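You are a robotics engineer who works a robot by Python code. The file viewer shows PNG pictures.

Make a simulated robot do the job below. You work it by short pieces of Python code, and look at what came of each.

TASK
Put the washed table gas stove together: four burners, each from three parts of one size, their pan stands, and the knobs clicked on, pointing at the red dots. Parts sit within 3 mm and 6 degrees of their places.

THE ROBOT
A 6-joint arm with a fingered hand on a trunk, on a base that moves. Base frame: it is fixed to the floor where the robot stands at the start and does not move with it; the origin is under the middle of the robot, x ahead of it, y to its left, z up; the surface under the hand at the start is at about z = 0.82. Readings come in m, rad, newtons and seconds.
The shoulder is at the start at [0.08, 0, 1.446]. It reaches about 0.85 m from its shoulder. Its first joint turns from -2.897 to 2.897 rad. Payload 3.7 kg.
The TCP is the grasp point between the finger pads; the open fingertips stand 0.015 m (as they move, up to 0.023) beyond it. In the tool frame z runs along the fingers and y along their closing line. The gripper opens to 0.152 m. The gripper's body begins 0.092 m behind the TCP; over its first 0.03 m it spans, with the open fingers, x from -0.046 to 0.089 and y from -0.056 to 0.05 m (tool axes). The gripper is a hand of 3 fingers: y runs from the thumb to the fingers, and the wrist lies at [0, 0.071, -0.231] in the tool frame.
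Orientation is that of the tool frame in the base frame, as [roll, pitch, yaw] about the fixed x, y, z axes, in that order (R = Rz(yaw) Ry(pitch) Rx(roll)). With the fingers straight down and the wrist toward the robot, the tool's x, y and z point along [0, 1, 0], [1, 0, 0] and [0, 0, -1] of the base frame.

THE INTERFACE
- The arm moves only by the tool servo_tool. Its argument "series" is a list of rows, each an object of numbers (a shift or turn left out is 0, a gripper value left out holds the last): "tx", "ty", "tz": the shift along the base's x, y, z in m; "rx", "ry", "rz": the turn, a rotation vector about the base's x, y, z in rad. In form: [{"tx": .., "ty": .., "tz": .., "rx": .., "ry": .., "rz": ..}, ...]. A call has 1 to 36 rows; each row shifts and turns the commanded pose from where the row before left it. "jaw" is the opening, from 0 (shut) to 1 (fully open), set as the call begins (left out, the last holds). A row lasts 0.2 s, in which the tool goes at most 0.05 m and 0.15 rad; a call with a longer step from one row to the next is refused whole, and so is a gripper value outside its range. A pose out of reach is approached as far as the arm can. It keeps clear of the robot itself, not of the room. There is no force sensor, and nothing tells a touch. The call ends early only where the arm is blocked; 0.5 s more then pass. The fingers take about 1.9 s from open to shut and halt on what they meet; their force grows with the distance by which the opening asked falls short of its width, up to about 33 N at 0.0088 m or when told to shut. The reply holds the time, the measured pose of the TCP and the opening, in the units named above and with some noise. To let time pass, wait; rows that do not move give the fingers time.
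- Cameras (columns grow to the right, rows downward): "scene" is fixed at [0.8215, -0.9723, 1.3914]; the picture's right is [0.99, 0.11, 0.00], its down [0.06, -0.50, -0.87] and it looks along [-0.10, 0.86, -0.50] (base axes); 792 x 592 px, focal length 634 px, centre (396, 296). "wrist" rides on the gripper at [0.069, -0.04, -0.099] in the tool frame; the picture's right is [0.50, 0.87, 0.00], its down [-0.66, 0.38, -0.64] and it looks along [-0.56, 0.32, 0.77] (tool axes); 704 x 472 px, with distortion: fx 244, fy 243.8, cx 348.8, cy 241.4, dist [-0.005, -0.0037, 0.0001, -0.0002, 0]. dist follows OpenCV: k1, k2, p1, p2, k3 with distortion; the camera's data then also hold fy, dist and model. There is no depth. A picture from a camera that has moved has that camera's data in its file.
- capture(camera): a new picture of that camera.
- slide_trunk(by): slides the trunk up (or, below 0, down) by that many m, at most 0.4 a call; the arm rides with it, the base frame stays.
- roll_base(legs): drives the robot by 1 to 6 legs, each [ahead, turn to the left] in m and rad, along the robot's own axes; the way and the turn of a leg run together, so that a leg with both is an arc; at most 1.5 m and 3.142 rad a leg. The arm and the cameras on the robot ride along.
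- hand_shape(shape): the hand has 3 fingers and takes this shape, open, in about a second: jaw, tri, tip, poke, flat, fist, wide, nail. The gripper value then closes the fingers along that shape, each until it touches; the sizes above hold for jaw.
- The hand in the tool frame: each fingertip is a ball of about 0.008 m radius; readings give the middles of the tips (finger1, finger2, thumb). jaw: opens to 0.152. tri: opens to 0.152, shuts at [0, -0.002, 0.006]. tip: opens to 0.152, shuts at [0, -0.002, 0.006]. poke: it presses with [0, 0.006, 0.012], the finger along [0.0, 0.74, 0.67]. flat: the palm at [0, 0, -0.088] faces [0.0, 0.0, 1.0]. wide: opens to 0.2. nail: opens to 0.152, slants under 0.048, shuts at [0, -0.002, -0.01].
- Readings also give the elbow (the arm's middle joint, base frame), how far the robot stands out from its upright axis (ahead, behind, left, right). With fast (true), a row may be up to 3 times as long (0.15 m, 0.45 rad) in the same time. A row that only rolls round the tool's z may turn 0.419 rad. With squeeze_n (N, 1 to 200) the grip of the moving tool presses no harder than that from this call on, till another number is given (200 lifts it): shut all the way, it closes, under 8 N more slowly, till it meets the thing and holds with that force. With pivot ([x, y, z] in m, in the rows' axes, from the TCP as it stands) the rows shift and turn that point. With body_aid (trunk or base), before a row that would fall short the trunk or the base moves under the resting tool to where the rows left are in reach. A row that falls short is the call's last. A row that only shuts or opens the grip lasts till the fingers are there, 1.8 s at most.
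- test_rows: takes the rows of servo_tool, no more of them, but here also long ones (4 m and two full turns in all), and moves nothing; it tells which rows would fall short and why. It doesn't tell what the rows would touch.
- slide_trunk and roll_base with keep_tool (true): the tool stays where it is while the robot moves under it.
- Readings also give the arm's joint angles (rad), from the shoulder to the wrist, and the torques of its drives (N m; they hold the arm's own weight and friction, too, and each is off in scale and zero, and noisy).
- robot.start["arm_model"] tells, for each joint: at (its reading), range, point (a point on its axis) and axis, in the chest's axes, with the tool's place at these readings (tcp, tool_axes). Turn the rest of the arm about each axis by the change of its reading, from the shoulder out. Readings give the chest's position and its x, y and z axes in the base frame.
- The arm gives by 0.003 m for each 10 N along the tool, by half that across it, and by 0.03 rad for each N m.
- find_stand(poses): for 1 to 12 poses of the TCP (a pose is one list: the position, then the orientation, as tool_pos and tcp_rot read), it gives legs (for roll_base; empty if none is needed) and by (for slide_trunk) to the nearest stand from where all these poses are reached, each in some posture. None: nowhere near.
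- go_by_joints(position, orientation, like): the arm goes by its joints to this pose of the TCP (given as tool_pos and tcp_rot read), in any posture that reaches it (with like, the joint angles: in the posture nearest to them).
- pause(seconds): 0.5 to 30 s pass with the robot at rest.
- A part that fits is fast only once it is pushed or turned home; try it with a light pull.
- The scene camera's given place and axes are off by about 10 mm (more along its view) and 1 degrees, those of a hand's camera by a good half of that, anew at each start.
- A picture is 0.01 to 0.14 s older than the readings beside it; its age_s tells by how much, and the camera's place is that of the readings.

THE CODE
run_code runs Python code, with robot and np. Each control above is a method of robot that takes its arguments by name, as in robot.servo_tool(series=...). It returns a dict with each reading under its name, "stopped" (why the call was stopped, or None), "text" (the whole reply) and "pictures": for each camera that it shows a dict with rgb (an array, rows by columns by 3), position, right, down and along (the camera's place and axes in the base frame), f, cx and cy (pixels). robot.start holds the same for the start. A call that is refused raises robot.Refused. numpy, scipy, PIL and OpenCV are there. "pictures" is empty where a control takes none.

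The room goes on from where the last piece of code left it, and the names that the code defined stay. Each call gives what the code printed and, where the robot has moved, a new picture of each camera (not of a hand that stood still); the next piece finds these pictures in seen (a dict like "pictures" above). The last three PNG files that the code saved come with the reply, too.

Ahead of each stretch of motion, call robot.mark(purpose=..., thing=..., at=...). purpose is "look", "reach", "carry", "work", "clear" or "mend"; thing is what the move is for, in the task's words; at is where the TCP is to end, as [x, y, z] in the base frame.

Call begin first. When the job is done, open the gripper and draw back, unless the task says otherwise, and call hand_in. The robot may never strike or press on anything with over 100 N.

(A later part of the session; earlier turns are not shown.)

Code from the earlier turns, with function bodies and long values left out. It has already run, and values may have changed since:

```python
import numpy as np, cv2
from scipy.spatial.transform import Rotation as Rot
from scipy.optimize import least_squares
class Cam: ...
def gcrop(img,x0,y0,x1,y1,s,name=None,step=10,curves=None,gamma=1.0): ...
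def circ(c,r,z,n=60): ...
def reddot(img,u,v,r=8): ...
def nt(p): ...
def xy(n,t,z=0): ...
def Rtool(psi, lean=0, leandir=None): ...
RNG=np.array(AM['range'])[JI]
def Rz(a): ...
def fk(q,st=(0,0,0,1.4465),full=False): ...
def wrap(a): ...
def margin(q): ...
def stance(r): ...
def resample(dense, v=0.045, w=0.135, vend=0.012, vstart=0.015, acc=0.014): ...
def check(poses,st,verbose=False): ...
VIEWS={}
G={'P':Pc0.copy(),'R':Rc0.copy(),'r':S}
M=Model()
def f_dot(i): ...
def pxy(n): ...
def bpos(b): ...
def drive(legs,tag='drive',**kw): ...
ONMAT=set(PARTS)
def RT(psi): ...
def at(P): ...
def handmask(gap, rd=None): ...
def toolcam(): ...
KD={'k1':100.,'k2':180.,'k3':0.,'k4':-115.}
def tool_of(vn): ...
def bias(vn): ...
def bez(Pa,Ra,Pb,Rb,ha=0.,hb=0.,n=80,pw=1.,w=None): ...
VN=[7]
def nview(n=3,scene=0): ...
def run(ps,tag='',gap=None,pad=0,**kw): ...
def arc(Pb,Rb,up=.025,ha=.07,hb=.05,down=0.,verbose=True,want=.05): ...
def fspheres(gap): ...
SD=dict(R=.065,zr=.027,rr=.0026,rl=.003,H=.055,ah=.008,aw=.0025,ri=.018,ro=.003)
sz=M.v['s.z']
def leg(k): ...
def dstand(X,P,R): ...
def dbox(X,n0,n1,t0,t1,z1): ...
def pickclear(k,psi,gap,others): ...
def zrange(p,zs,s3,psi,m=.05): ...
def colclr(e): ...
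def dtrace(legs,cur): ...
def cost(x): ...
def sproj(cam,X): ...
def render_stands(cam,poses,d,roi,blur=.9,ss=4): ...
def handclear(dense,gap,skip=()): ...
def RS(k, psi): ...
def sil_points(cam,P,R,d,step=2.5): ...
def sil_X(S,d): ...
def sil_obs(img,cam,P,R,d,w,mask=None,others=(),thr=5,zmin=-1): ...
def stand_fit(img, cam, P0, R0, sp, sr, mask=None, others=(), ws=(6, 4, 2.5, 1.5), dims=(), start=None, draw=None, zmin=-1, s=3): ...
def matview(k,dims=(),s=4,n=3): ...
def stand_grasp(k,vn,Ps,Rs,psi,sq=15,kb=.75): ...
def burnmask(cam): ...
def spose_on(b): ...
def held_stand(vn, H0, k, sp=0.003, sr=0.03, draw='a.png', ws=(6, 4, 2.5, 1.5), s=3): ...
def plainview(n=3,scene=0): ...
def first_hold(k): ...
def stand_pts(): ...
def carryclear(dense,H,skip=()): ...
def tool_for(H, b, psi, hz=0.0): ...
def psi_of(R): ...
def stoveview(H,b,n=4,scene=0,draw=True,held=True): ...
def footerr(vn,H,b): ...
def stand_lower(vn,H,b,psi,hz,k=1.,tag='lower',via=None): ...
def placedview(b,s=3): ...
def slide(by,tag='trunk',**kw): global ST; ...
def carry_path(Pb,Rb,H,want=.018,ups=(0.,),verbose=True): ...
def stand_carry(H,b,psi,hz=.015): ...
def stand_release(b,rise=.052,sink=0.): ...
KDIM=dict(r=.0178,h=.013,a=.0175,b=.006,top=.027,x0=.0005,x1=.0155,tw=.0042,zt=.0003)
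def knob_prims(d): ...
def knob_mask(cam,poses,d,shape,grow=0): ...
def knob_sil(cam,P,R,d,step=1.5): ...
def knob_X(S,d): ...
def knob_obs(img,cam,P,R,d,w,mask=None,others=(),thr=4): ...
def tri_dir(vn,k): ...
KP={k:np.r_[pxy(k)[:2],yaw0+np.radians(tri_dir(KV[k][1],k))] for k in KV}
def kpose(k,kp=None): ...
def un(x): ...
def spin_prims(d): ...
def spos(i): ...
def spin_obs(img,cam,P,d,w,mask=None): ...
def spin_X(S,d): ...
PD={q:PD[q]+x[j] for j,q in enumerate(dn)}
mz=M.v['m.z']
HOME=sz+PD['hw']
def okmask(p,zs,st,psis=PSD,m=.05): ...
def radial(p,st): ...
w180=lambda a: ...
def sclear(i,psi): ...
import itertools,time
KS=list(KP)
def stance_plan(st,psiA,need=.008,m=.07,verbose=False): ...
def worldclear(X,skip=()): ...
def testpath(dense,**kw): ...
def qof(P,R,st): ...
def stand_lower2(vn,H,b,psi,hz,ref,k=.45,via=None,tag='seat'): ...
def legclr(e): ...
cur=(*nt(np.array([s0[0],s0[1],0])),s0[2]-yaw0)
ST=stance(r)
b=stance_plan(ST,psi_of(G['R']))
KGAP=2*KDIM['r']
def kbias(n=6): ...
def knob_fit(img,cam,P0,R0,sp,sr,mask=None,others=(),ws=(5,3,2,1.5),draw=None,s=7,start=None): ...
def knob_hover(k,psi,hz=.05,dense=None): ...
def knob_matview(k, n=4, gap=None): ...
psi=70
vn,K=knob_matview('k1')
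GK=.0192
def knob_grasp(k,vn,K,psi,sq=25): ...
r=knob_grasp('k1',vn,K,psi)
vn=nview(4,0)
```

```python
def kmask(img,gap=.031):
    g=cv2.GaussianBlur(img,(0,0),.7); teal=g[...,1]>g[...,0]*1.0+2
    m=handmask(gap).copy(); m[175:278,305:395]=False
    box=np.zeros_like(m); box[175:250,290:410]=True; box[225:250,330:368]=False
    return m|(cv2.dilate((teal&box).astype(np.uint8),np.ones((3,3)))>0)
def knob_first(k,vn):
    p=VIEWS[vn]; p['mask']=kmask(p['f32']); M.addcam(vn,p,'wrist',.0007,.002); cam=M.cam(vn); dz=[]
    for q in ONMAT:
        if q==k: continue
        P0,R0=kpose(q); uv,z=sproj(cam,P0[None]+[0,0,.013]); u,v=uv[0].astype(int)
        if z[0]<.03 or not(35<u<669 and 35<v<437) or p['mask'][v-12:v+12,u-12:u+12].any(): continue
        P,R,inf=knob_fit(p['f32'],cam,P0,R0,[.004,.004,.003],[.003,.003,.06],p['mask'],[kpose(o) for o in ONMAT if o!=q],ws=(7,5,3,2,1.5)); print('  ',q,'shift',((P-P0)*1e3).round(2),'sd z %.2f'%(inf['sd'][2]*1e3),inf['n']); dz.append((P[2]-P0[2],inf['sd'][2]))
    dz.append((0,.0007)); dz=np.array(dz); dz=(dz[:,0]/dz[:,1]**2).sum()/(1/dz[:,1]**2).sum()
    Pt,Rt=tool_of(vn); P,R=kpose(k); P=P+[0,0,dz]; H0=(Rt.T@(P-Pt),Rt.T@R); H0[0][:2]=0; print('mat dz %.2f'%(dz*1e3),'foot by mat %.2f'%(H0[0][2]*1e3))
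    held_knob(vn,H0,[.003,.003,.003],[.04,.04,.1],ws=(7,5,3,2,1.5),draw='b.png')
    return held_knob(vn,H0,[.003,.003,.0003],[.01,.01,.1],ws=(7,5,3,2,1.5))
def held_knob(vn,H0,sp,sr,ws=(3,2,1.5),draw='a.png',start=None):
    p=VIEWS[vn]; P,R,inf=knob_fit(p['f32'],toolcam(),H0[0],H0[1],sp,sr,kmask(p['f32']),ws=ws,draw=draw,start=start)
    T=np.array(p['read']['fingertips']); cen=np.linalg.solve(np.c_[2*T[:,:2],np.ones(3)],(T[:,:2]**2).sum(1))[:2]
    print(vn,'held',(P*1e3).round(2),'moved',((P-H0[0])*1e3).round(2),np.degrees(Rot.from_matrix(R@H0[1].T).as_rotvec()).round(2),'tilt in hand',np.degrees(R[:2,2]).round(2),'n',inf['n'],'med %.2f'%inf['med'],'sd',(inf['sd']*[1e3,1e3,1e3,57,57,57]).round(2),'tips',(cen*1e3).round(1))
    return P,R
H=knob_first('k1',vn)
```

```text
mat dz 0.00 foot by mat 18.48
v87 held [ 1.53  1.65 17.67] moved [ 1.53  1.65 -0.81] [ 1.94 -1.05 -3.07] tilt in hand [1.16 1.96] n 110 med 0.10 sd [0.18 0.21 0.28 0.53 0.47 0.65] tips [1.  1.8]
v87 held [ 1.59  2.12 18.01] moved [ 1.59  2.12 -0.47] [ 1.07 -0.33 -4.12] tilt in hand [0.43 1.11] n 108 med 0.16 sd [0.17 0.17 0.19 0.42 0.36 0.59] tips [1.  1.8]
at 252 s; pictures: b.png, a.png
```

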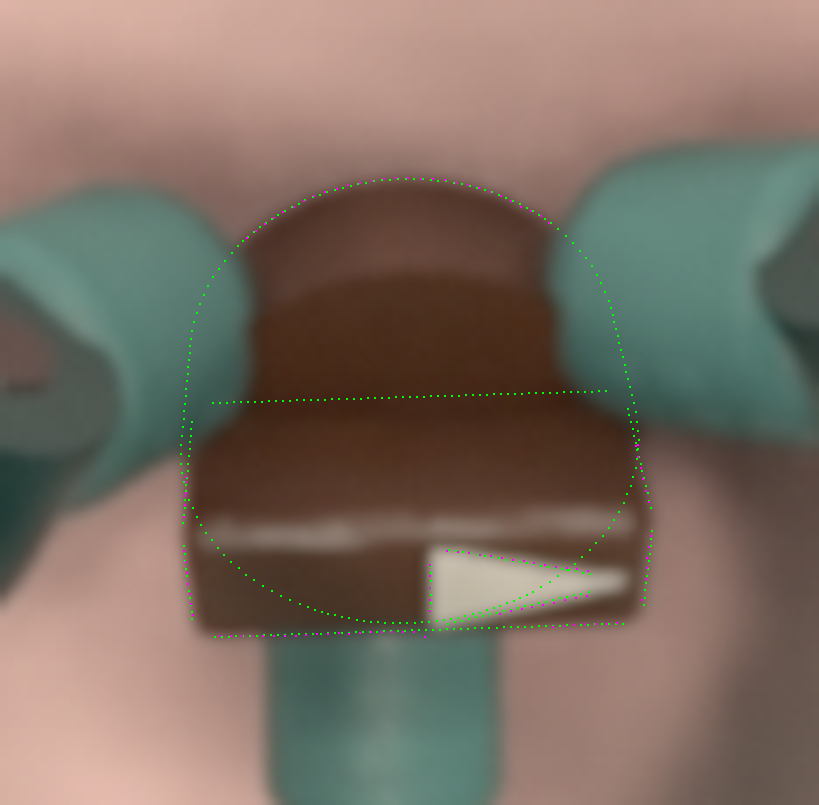

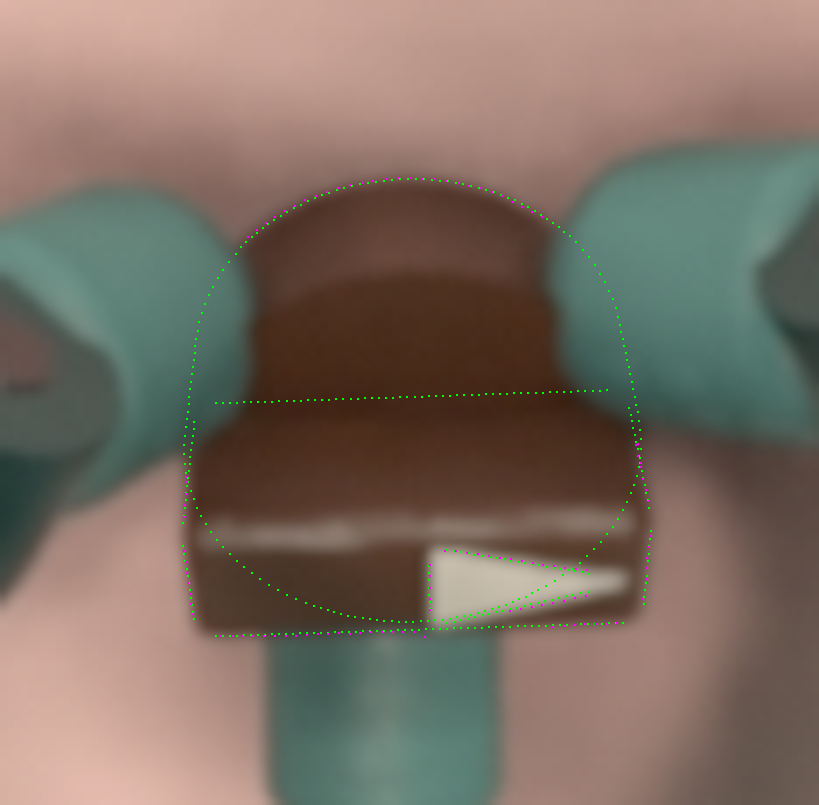

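```python
mk=np.zeros((472,704),np.uint8)
for pl in ([(306,200),(281,205),(271,218),(235,229),(222,222),(193,224),(176,243),(168,265),(118,435),(118,472),(236,472),(242,283),(292,266),(306,250)],
           [(394,190),(412,190),(434,191),(448,206),(467,224),(490,220),(513,228),(520,262),(566,430),(566,472),(456,472),(449,272),(438,262),(411,242),(394,240)],
           [(328,278),(368,278),(374,432),(324,432)],[(220,472),(250,448),(349,428),(450,448),(480,472)]):
    cv2.fillPoly(mk,[np.array(pl,np.int32)],1)
MKN=cv2.dilate(mk,np.ones((5,5)))>0
def kmask(img,gap=.031):
    g=cv2.GaussianBlur(img,(0,0),.7); teal=g[...,1]>g[...,0]+2
    box=np.zeros_like(teal); box[175:256,285:415]=True; box[236:256,330:368]=False
    return MKN|(cv2.dilate((teal&box).astype(np.uint8),np.ones((3,3)))>0)
H=knob_first('k1',vn)
from scipy.interpolate import BSpline
def body_spheres(gap,held):
    F=fspheres(gap)[::2]; E=[[.069,-.04,-.099,.027],[0,0,-.12,.057]]+([[0,0,.012,.008]]+[[.014*np.cos(a),.014*np.sin(a),.014,.0055] for a in np.arange(6)*1.047] if held else [])
    return np.r_[F,E]
def jpath(Pa,Ra,Pb,Rb,gap,held,skip=(),want=.022,m=.07,nc=5,n=36,wl=.06,up=.02,down=.02):
    qa,qb=qof(Pa,Ra,ST),qof(Pb,Rb,ST); F=body_spheres(gap,held); z=np.array([0,0,1.])
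    qa1,qb1=qof(Pa+z*up,Ra,ST),qof(Pb+z*down,Rb,ST)
    K=nc+4; kn=np.r_[[0]*3,np.linspace(0,1,K-2),[1]*3]; Bm=lambda s:BSpline.design_matrix(np.clip(s,0,1-1e-9),kn,3).toarray()
    f=np.linspace(0,1,nc+2)[1:-1,None]; C0=qa1+(qb1-qa1)*f; B=Bm(np.linspace(0,1,n))
    ctrl=lambda x:np.r_[[qa],[qa1 if up else (2*qa+x[:6])/3],x.reshape(-1,6),[qb1 if down else (2*qb+x[-6:])/3],[qb]]
    def poses(Q): o=[fk(q,ST)[:2] for q in Q]; return np.array([a for a,b in o]),np.array([b for a,b in o])
    def clr(P,R): X=np.einsum('nij,kj->nki',R,F[:,:3])+P[:,None]; return (worldclear(X.reshape(-1,3),skip).reshape(len(P),-1)-F[:,3]).min(1)
    c0,c1=clr(np.array([Pa,Pb]),np.array([Ra,Rb])); ma=min(m,margin(qa).min()-.005,margin(qb).min()-.005)
    def rs(x):
        Q=B@ctrl(x); P,R=poses(Q); dP=np.diff(P,axis=0); dR=Rot.from_matrix(R[1:]@R[:-1].transpose(0,2,1)).as_rotvec()
        need=np.minimum(want,np.minimum(c0-.001+.25*np.linalg.norm(P-Pa,axis=1),c1-.001+.25*np.linalg.norm(P-Pb,axis=1)))
        mg=np.minimum(Q-RNG[:,0],RNG[:,1]-Q); mg[:,2]=np.minimum(mg[:,2],Q[:,2]-.3)
        return np.r_[dP.ravel(),wl*dR.ravel(),3*np.diff(dP,axis=0).ravel(),2*wl*np.diff(dR,axis=0).ravel(),.012*R[:,:2,2].ravel(),4*np.maximum(need-clr(P,R),0),2*np.maximum(ma-mg,0).ravel()]
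    o=least_squares(rs,C0.ravel(),max_nfev=25,diff_step=1e-4,x_scale=.1); Q=Bm(np.linspace(0,1,120))@ctrl(o.x); P,R=poses(Q); cl=clr(P,R)
    P=P+np.linspace(Pa-P[0],Pb-P[-1],120); lean=np.degrees(np.arccos(-R[:,2,2]))
    print('len %.3f'%np.linalg.norm(np.diff(P,axis=0),axis=1).sum(),'direct %.3f'%np.linalg.norm(Pb-Pa),'top %.3f'%P[:,2].max(),'lean %.0f'%lean.max(),'margin %.3f'%np.minimum(Q-RNG[:,0],RNG[:,1]-Q).min(),'clear',(cl[::8]*1e3).round().astype(int),int(cl[-1]*1e3))
    d=[(P[i],R[i]) for i in range(120)]; d[0]=(Pa,Ra); d[-1]=(Pb,Rb); return d
def ktool(H,i,hz,level=1.):
    # tool pose that puts the held knob's foot hz over the washer of spindle i, pointer at the red dot
    R=Rz(M.v['s.a'])@H[1].T
    if level<1: R0=Rtool(np.arctan2(R[1,1],R[0,1])); R=Rot.from_rotvec(level*Rot.from_matrix(R@R0.T).as_rotvec()).as_matrix()@R0
    return spos(i)+[0,0,PD['hw']+hz]-R@H[0],R
t0=time.time(); Ph,Rh=ktool(H,0,.024); print(psi_of(Rh)); Pa=G['P']+[0,0,.02]
d=jpath(Pa,G['R'],Ph,Rh,KGAP,True,skip=('k1',)); print(time.time()-t0)
print([np.r_[nt(p_),p_[2]].round(3).tolist() for p_,_ in d[::10]])
```

```text
k2 shift [-0.33 -0.03 -0.47] sd z 0.10 196
   k4 shift [ 0.6  -0.83 -1.16] sd z 0.16 126
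mat dz -0.66 foot by mat 19.14
v87 held [ 1.53  1.65 17.68] moved [ 1.53  1.65 -1.46] [ 1.94 -1.04 -3.07] tilt in hand [1.15 1.96] n 110 med 0.10 sd [0.18 0.21 0.28 0.53 0.47 0.65] tips [1.  1.8]
v87 held [ 1.46  2.19 18.28] moved [ 1.46  2.19 -0.86] [ 1.16 -0.14 -4.1 ] tilt in hand [0.24 1.2 ] n 109 med 0.20 sd [0.17 0.18 0.2  0.44 0.37 0.65] tips [1.  1.8]
-31.057112286111384
len 0.554 direct 0.493 top 0.994 lean 50 margin 0.070 clear [15 35 49 36 30 23 26 20 31 22 42 35 25 30 26] 10
5.5131542682647705
[[0.611, -0.546, 0.861], [0.613, -0.528, 0.885], [0.614, -0.49, 0.905], [0.613, -0.449, 0.927], [0.611, -0.404, 0.951], [0.605, -0.358, 0.975], [0.593, -0.313, 0.991], [0.577, -0.267, 0.993], [0.558, -0.22, 0.985], [0.537, -0.173, 0.972], [0.517, -0.127, 0.955], [0.498, -0.087, 0.94]]
at 252 s; pictures: b.png, a.png
```

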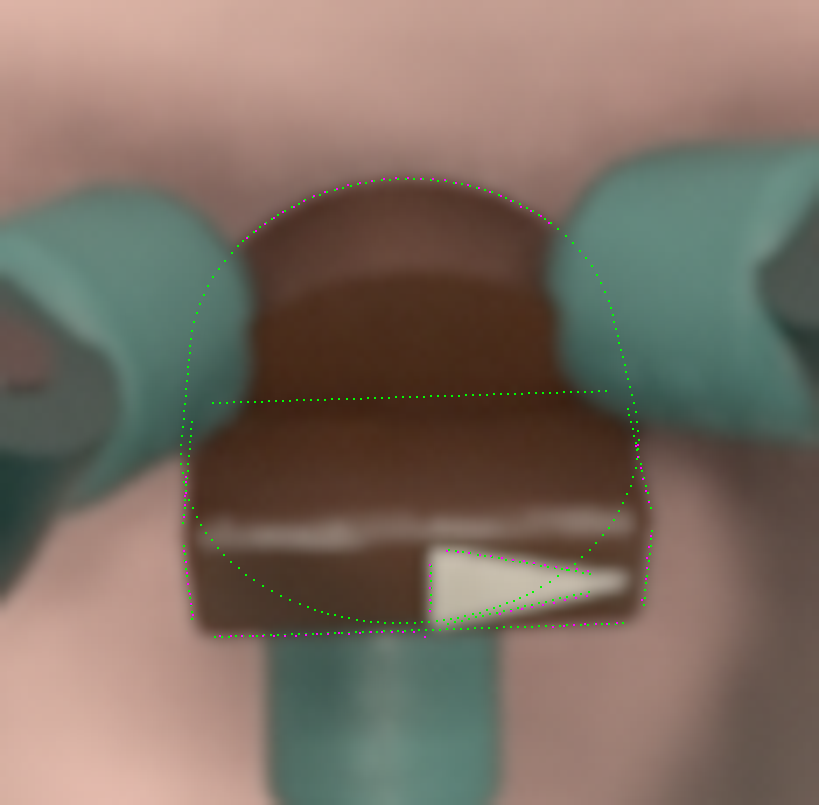

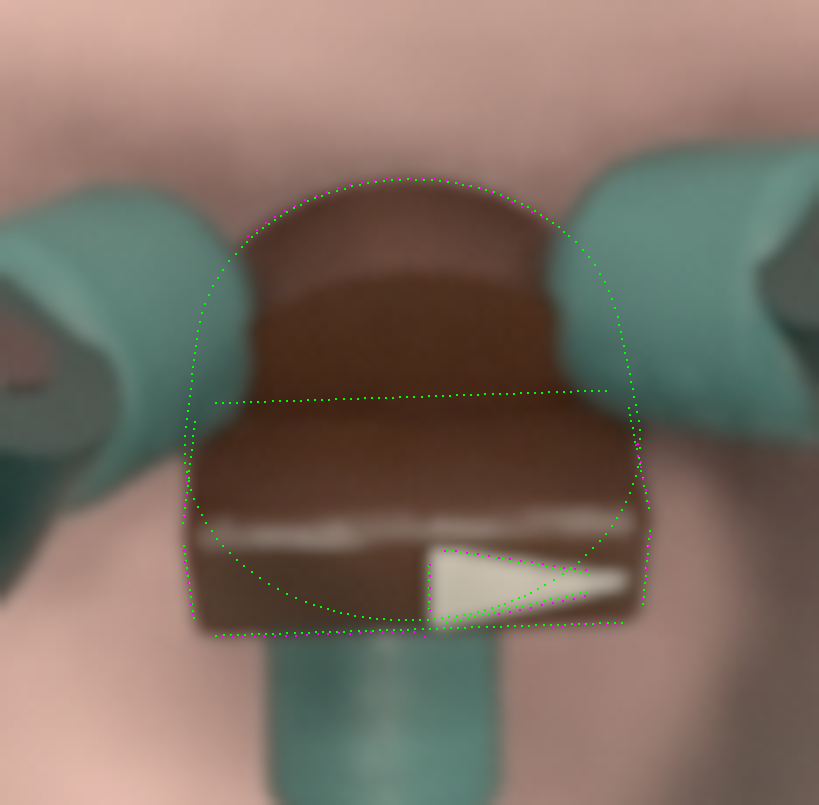

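```python
def kview(n=4,scene=0):
    vn=nview(n,scene); p=VIEWS[vn]; p['mask']=kmask(p['f32']); return vn
def knob_lift(k,H,i):
    robot.mark(purpose='carry',thing='knob',at=at(ktool(H,i,0)[0]))
    P_=G['P'].copy(); r=run([(P_+[0,0,z],G['R'].copy()) for z in (.004,.012,.02)],'lift'); print(r['fingertips'])
    vl=kview(); H1=held_knob(vl,H,.002,[.05,.05,.1],draw='c.png'); assert np.linalg.norm(H1[0]-H[0])<.002 and r['finger_gap']>.026
    ONMAT.discard(k); return H1
def knob_carry(H,i,hz=.024,**kw):
    Ph,Rh=ktool(H,i,hz); dP,dR=kbias(); Ph=Ph+dP; Rh=dR@Rh
    d=jpath(G['P'],G['R'],Ph,Rh,KGAP,True,want=.026,**kw); ps=resample(d,v=.04,w=.135,vstart=.012,vend=.004,acc=.011); print(len(ps),check(ps,ST))
    r=run(ps,'carry'); print(r['fingertips']); return r
H=knob_lift('k1',H,0)
r=knob_carry(H,0)
```

```text
lift t 253.0 stopped None nt [ 0.6108 -0.5452] z 0.8657 err mm [-0.   1.1  4.4] rot mrad [-7.3  5.  -8.7] gap 0.03 chest z 1.4338
[[0.0206, 0.0115, 0.0061], [-0.019, 0.0106, 0.0048], [-0.0001, -0.02, 0.0052]]
v88 held [ 1.55  1.71 17.7 ] moved [ 0.1  -0.48 -0.59] [ 0.54 -0.81  0.84] tilt in hand [1.03 1.75] n 109 med 0.12 sd [0.21 0.2  0.31 0.51 0.51 0.63] tips [1.  1.8]
len 0.710 direct 0.491 top 0.997 lean 47 margin 0.069 clear [15 36 53 37 44 29 26 42 33 51 25 26 25 21 26] 6
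22 (np.float64(0.069), np.float64(0.518))
carry t 257.9 stopped None nt [ 0.4858 -0.0753] z 0.9202 err mm [-1.5 -1.5  1.7] rot mrad [ 3.4  5.  -6.8] gap 0.0295 chest z 1.4338
[[0.0206, 0.0115, 0.0061], [-0.019, 0.0106, 0.0048], [-0.0001, -0.02, 0.0052]]
at 258 s; pictures: scene, wrist, c.png
```

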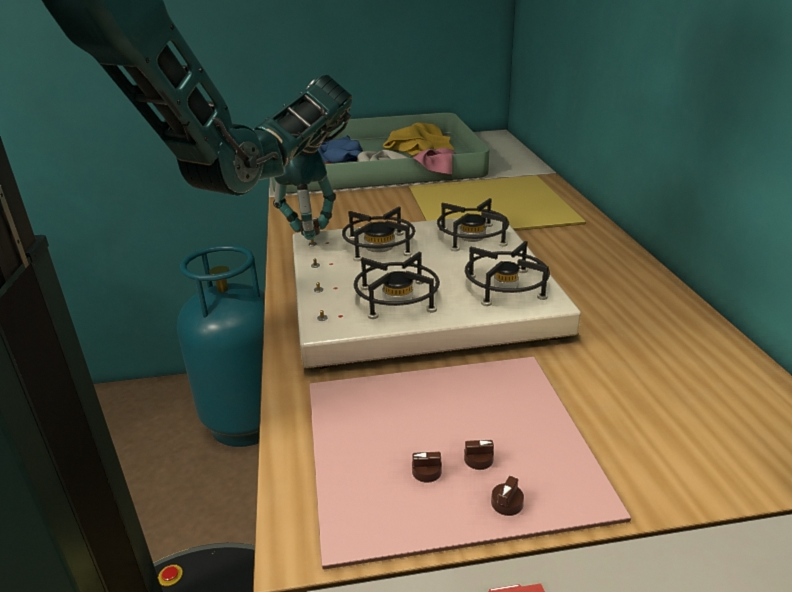

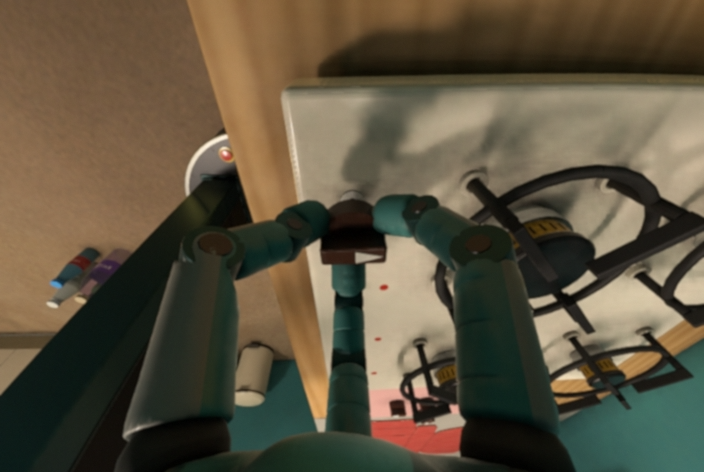

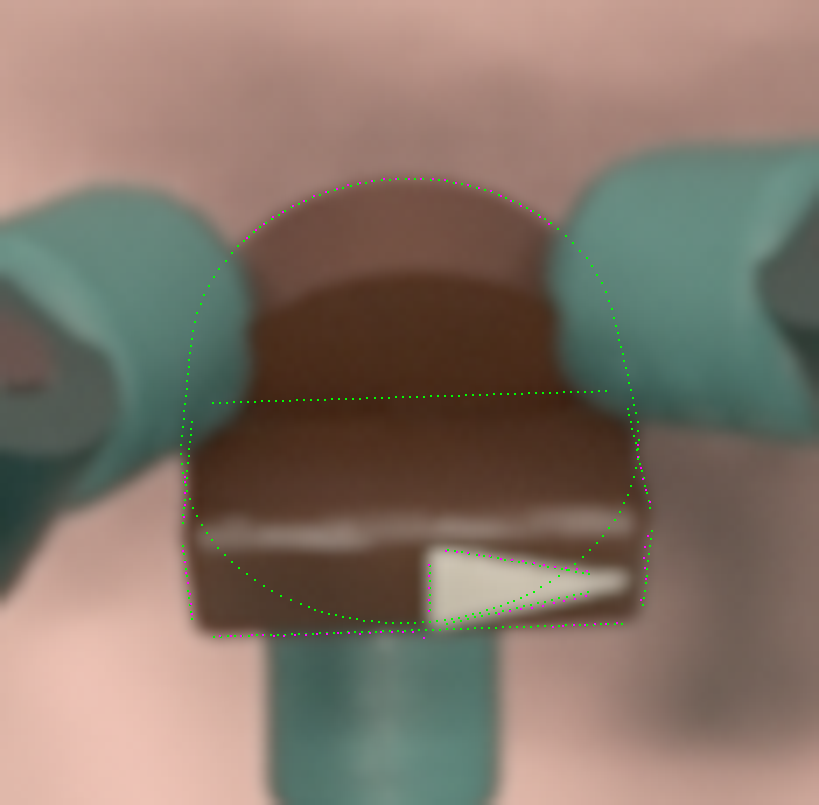

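```python
SOFF={'A':(.25,0.,.3,-.16),'B':(-.3,-.5,.2,0.),'C':(-.5,-.9,.2,0.),'D':(.5,-.9,.2,.25)}
def spose_on(b): o=SOFF[b]; return bpos(b)+[0,0,sz]+xy(o[0],o[1],o[2])*1e-3,Rz(M.v['s.a']+np.pi/4+np.radians(o[3]))
KPL={}  # placed knobs: spindle -> pose
def setcam(vn,cam):
    # write a fitted camera back into the model's view parameters
    def f(x):
        for j in range(3): M.v[vn+'.p%d'%j]=x[j]; M.v[vn+'.r%d'%j]=x[3+j]
        c_=M.cam(vn); return np.r_[c_.pos-cam.pos,Rot.from_matrix(c_.R@cam.R.T).as_rotvec()]
    x=least_squares(f,np.zeros(6),x_scale=.001).x; assert abs(f(x)).max()<1e-6
def locate(vn,H=None,draw='a.png',hmask=None,sp=.0012,sr=.003,own=None,ws=(5,3,2,1.5),quiet=False):
    p=VIEWS[vn]; img=p['f32']
    if vn not in M.cams: M.addcam(vn,p,'wrist',sp,sr)
    for j in range(3): M.v[vn+'.p%d'%j]=0.; M.v[vn+'.r%d'%j]=0.
    c0=M.cam(vn); base=(p['mask'] if hmask is None else hmask).copy()
    if H is not None: base|=knob_mask(toolcam(),[H],KDIM,(472,704),1)>.3
    camx=lambda x:Cam(p,c0.pos+x[:3],Rot.from_rotvec(x[3:]).as_matrix()@c0.R); x=np.zeros(6); smp=lambda m_,u:m_[int(np.clip(round(u[1]),0,471)),int(np.clip(round(u[0]),0,703))]
    for w in ws:
        cam=camx(x); ob=[]; pts=[]; mk_=base|(knob_mask(cam,list(KPL.values()),KDIM,(472,704),2)>.3); bm=burnmask(cam)
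        al=render_stands(cam,[spose_on(b) for b in 'ABCD'],SD,(0,0,704,472),.3,2)>.2; m2=mk_|(cv2.dilate(al.astype(np.uint8),np.ones((5,5)))>0)|bm
        for b in 'ABCD':
            P,R=spose_on(b)
            if np.linalg.norm(P-cam.pos)>.34: continue
            try: S,uv,wt=sil_obs(img,cam,P,R,SD,w,mk_|bm,[spose_on(q) for q in 'ABCD' if q!=b],zmin=.007)
            except Exception: continue
            if len(S)>10: ob.append((b,sil_X(S,SD)@R.T+P,uv,S[:,7:9],wt/.35*np.sqrt(min(1,20/len(S)))))
        for i in range(4):
            if i not in KPL and np.linalg.norm(spos(i)-cam.pos)<.3 and sproj(cam,spos(i)[None])[1][0]>.03:
                S,uv,wt=spin_obs(img,cam,spos(i),PD,w,m2)
                if len(S)>3: ob.append(('s%d'%i,spin_X(S,PD)+spos(i),uv,S[:,4:6],wt/.25*np.sqrt(min(1,8/len(S)))))
            g=f_dot(i)(M.v); X=np.array([g[0],g[1],g[3]]); U,z=sproj(cam,np.r_[[X],circ(X,.0036,X[2],12)])
            if z[0]<.03 or not((U>3).all() and (U<[700,468]).all()) or any(smp(m2,u) for u in U): continue
            d_=reddot(img,U[0,0],U[0,1],int(abs(U-U[0]).max()+w+1)); a=img[int(round(d_[1])),int(round(d_[0]))]
            if a[0]>1.4*a[1]: pts.append(('d%d'%i,X,d_))
        def rs(x,parts=False):
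            cc=camx(x); o=[x[:3]/sp,x[3:]/sr]+[((sproj(cc,X)[0]-uv)*n2).sum(1)*wt for _,X,uv,n2,wt in ob]+[(sproj(cc,X[None])[0][0]-d_)/.15 for _,X,d_ in pts]
            return np.concatenate(o)
        o=least_squares(rs,x,loss='soft_l1',f_scale=1.5,x_scale=.001); x=o.x
    cam=camx(x); setcam(vn,cam); cov=np.linalg.inv(o.jac.T@o.jac)
    if not quiet:
        print(vn,' '.join('%s(%d):%.2f'%(n_,len(X),np.median(abs(((sproj(cam,X)[0]-uv)*n2).sum(1)))) for n_,X,uv,n2,wt in ob),' '.join('%s:%.2f'%(n_,np.linalg.norm(sproj(cam,X[None])[0][0]-d_)) for n_,X,d_ in pts))
        Pt,_=tool_of(vn); arm=Pt+[0,0,-.02]-cam.pos; Jt=np.c_[np.eye(3),-np.array([[0,-arm[2],arm[1]],[arm[2],0,-arm[0]],[-arm[1],arm[0],0]])]
        print('  view',(x*1e3).round(1),'sd at tool',(np.sqrt(np.diag(Jt@cov@Jt.T))*1e3).round(2),'bias',(bias(vn)[0]*1e3).round(2),(Rot.from_matrix(bias(vn)[1]).as_rotvec()*1e3).round(1))
    if draw: gcrop(img,0,0,704,440,2,draw,step=0,gamma=.7,curves=[sproj(cam,X)[0] for _,X,*_ in ob]+[(uv,(255,0,255)) for _,_,uv,*_ in ob]+[(np.array([d_ for *_,d_ in pts]).reshape(-1,2),(0,255,255))])
    return cam
def knoberr(vn,H,i):
    Pt,Rt=tool_of(vn); P,R=Pt+Rt@H[0],Rt@H[1]; e=P-spos(i)-[0,0,PD['hw']]
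    print('  KNOB - spindle (n,t mm)',(nt(e)*1e3).round(2),'foot over washer %.2f'%(e[2]*1e3),'yaw err %.2f'%np.degrees(wrap(np.arctan2(R[1,0],R[0,0])-M.v['s.a'])),'tilt (n,t)',np.degrees(nt(R[:,2])).round(2)); return e,P,R
def spinview(H,i,scene=0,free=False):
    vn=kview(5,scene); H1=held_knob(vn,H,.002 if free else .0003,[.05,.05,.1] if free else [.008,.008,.03],draw=None); locate(vn,H1); knoberr(vn,H1,i)
    cam=M.cam(vn); t_=toolcam()
    gcrop(VIEWS[vn]['f32'],290,160,420,290,7,'b.png',step=0,gamma=.6,curves=[sproj(t_,knob_X(knob_sil(t_,*H1,KDIM,1.),KDIM)@H1[1].T+H1[0])[0],(sproj(cam,circ(spos(i),PD['rw'],sz,60))[0],(255,255,0))])
    return vn,H1
vn,H1=spinview(H,0,scene=4)
```

```text
v89 held [ 1.5   1.92 18.06] moved [-0.05  0.21  0.36] [-0.22  0.35 -0.46] tilt in hand [0.7  1.52] n 104 med 0.12 sd [0.12 0.11 0.17 0.29 0.29 0.46] tips [1.  1.8]
v89 A(266):0.32 s0(11):0.66 d1:0.12 d2:0.27
  view [-1.8 -0.6  0.8 -4.4  1.8  5.3] sd at tool [0.14 0.16 0.22] bias [ 0.88  1.49 -3.3 ] [-2.2 -7.9  0.9]
  KNOB - spindle (n,t mm) [-1.62 -2.35] foot over washer 23.52 yaw err 0.70 tilt (n,t) [-0.5 -0.7]
at 258 s; pictures: a.png, b.png
```

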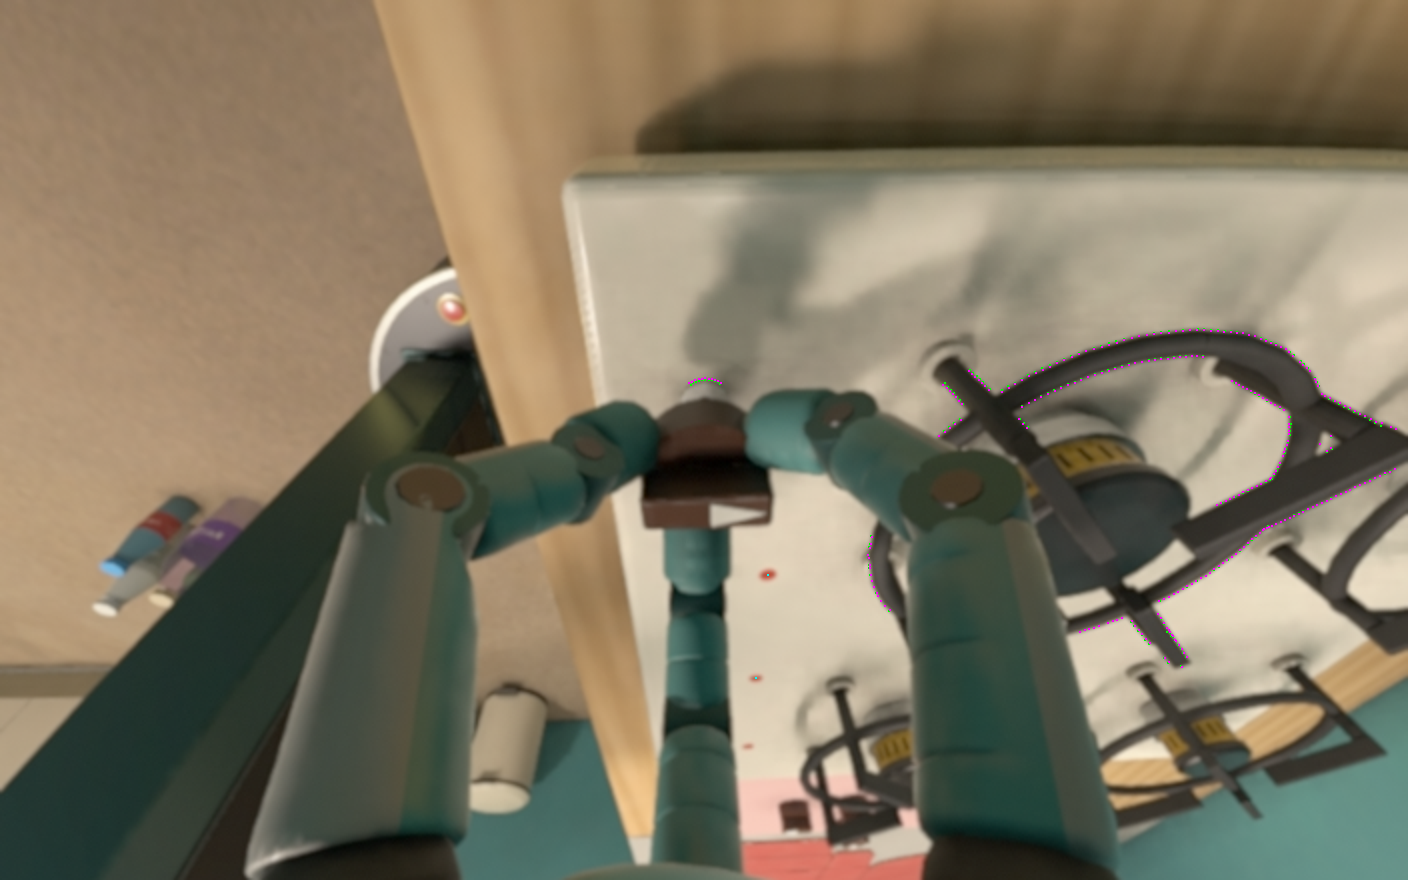

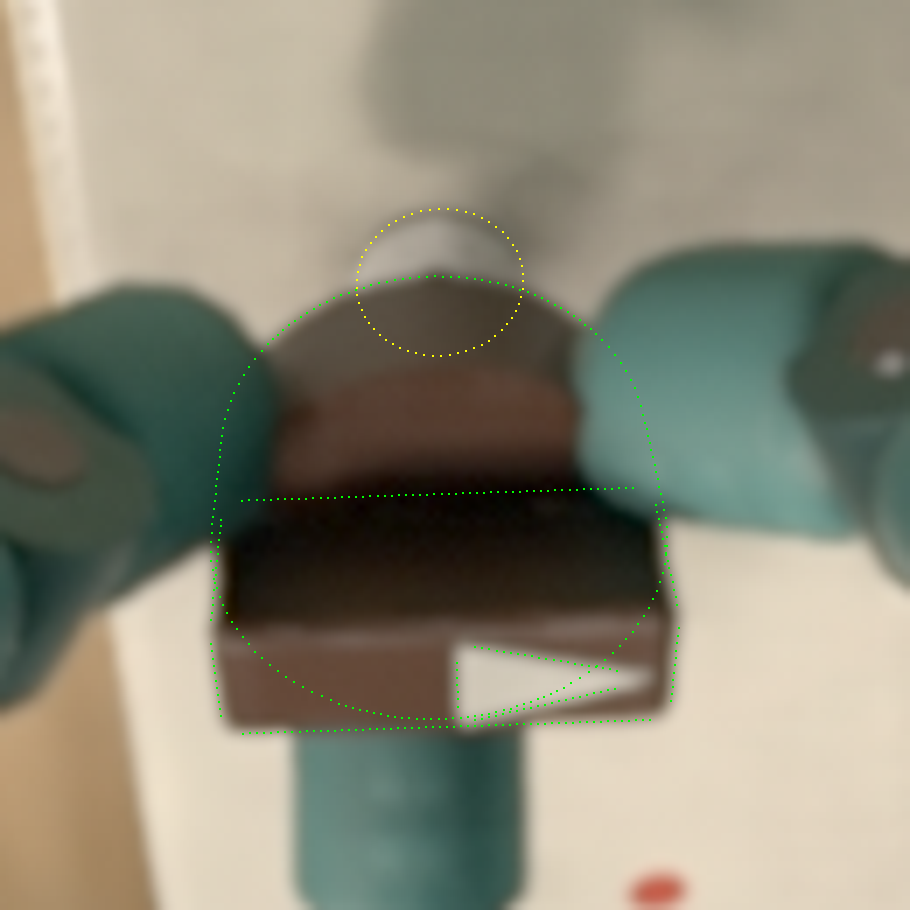

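```python
_spin_obs=spin_obs
def spin_obs(img,cam,P,d,w,mask=None):
    S,uv,wt=_spin_obs(img,cam,P,d,w,mask)
    if (S[:,0]==0).sum()<6: return S[:0],uv[:0],wt[:0]     # a washer's rim alone is not to be trusted
    return S,uv,wt
locate(vn,H,draw=None); knoberr(vn,H,0)
def knob_move(H,i,hz,refs,wts,via=None,tag='lower',step=.005):
    P,R=ktool(H,i,hz); wts=np.array(wts,float)/sum(wts)
    dP=sum(w*bias(q)[0] for q,w in zip(refs,wts)); dR=Rot.from_rotvec(sum(w*Rot.from_matrix(bias(q)[1]).as_rotvec() for q,w in zip(refs,wts))).as_matrix()
    Pg,Rg=P+dP,dR@R; drop=G['P'][2]-Pg[2]
    if via is None: ps=resample(bez(G['P'],G['R'],Pg,Rg,0,.4*max(drop,1e-4)),v=.006,vend=.002,vstart=.004,acc=.002)
    else:
        Pm=Pg+[0,0,via-hz]; m=max(int(np.ceil((via-hz-.001)/step)),1); ps=[(Pm,Rg),(Pm-[0,0,.001],Rg)]+[(Pm-[0,0,.001+(via-hz-.001)*(j+1)/m],Rg) for j in range(m)]
    print('bias used',(dP*1e3).round(2),'move',((Pg-G['P'])*1e3).round(2),(Rot.from_matrix(Rg@G['R'].T).as_rotvec()*1e3).round(1),len(ps))
    return run(ps,tag)
r=knob_move(H,0,.0152,[vn],[1]); KV0=[vn]
def spinview(H,i,scene=0,free=False):
    vn=kview(5,scene); H1=held_knob(vn,H,.002 if free else .0003,[.05,.05,.1] if free else [.008,.008,.03],draw=None); Hu=H1 if free else H; locate(vn,Hu); knoberr(vn,Hu,i)
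    cam=M.cam(vn); t_=toolcam()
    gcrop(VIEWS[vn]['f32'],290,160,420,290,7,'b.png',step=0,gamma=.6,curves=[sproj(t_,knob_X(knob_sil(t_,*Hu,KDIM,1.),KDIM)@Hu[1].T+Hu[0])[0],(sproj(cam,circ(spos(i),PD['rw'],sz,60))[0],(255,255,0))])
    return vn,H1
vn,H1=spinview(H,0,scene=4); KV0.append(vn)
```

```text
v89 A(266):0.22 d1:0.44 d2:0.07
  view [-1.8  0.1  0.3 -5.7 -0.4  1.8] sd at tool [0.15 0.16 0.24] bias [ 0.88  0.97 -2.95] [-0.9 -5.7  4.3]
  KNOB - spindle (n,t mm) [-1.59 -1.75] foot over washer 23.53 yaw err 0.04 tilt (n,t) [-0.24 -0.42]
bias used [ 0.88  0.97 -2.95] move [ 1.03  2.29 -8.31] [-8.2  1.8 -0.7] 3
lower t 259.0 stopped None nt [ 0.4901 -0.0742] z 0.9122 err mm [ 1.1 -1.5  2. ] rot mrad [ 4.6  3.8 -3.2] gap 0.0295 chest z 1.4338
v90 held [ 1.51  1.82 18.02] moved [-0.04  0.11  0.33] [-0.31  0.52 -0.35] tilt in hand [0.53 1.44] n 99 med 0.14 sd [0.15 0.13 0.17 0.32 0.32 0.48] tips [1.  1.8]
v90 A(265):0.24 d1:0.40
  view [-1.3  0.5 -0.  -5.9  0.8  0.1] sd at tool [0.16 0.19 0.27] bias [-1.02  0.72 -3.11] [-1.7 -3.5  4. ]
  KNOB - spindle (n,t mm) [ 1.92 -0.33] foot over washer 15.37 yaw err 0.02 tilt (n,t) [-0.13 -0.01]
at 259 s; pictures: scene, wrist, a.png, b.png
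```

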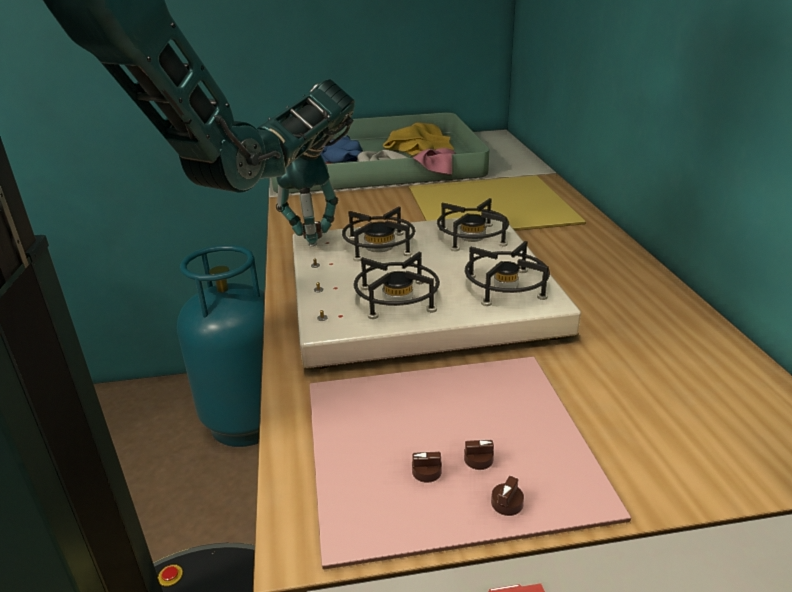

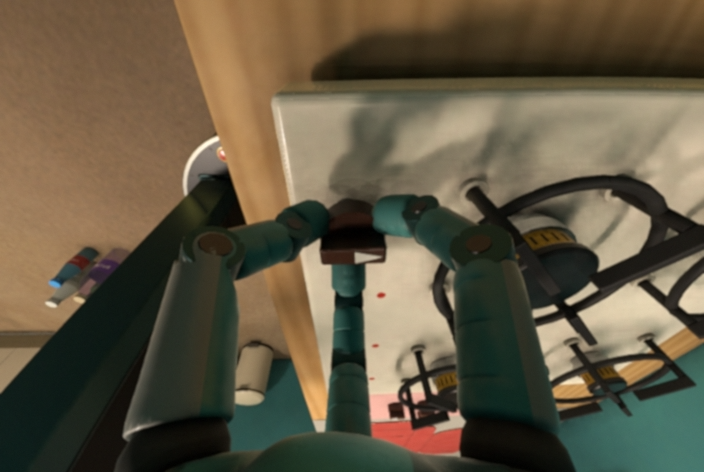

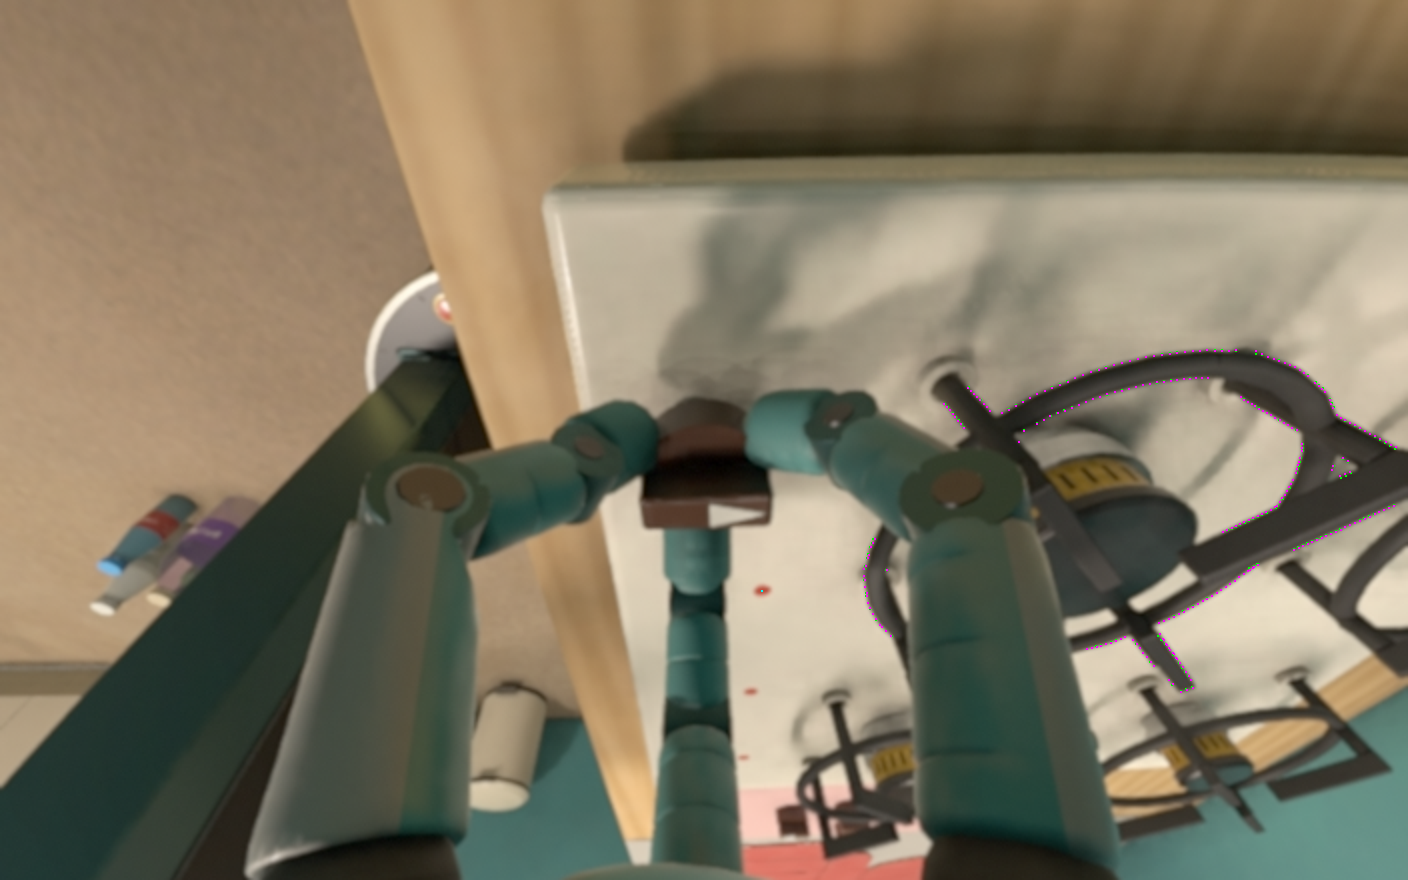

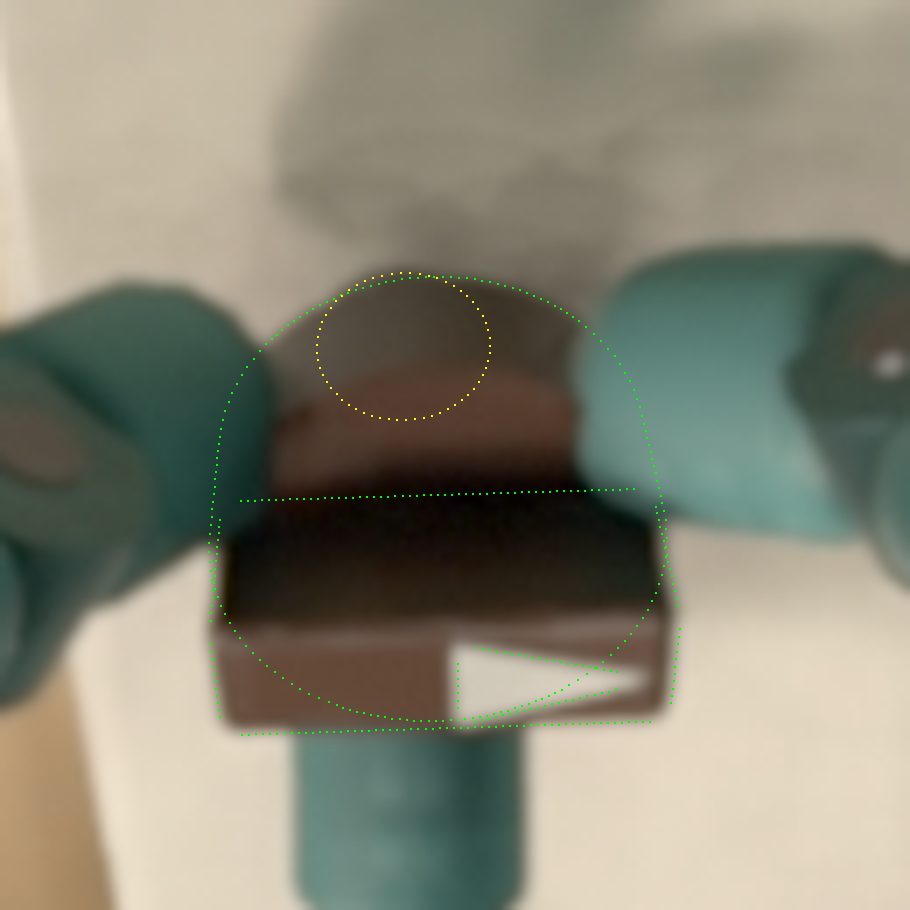

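```python
r=knob_move(H,0,.0130,KV0,[.2,.8])
vn,H1=spinview(H,0,scene=4); KV0.append(vn)
```

```text
bias used [-0.64  0.77 -3.08] move [-1.52 -0.19 -2.33] [-0.6  1.7 -0.3] 1
lower t 259.7 stopped None nt [ 0.4873 -0.073 ] z 0.9095 err mm [-0.3 -1.   1.7] rot mrad [ 5.2  2.1 -2.9] gap 0.0299 chest z 1.4338
v91 held [ 1.42  1.82 18.05] moved [-0.13  0.11  0.35] [-0.28  0.38 -0.29] tilt in hand [0.66 1.47] n 101 med 0.12 sd [0.14 0.12 0.17 0.32 0.32 0.49] tips [1.  1.8]
v91 A(254):0.26 d1:0.55 d2:0.04
  view [-0.6  0.5 -0.9 -6.3  0.3  1.2] sd at tool [0.15 0.15 0.23] bias [-0.34  0.83 -3.01] [-2.1 -1.4  2.5]
  KNOB - spindle (n,t mm) [-0.26  0.03] foot over washer 12.94 yaw err 0.09 tilt (n,t) [-0.15  0.01]
at 260 s; pictures: scene, wrist, a.png, b.png
```

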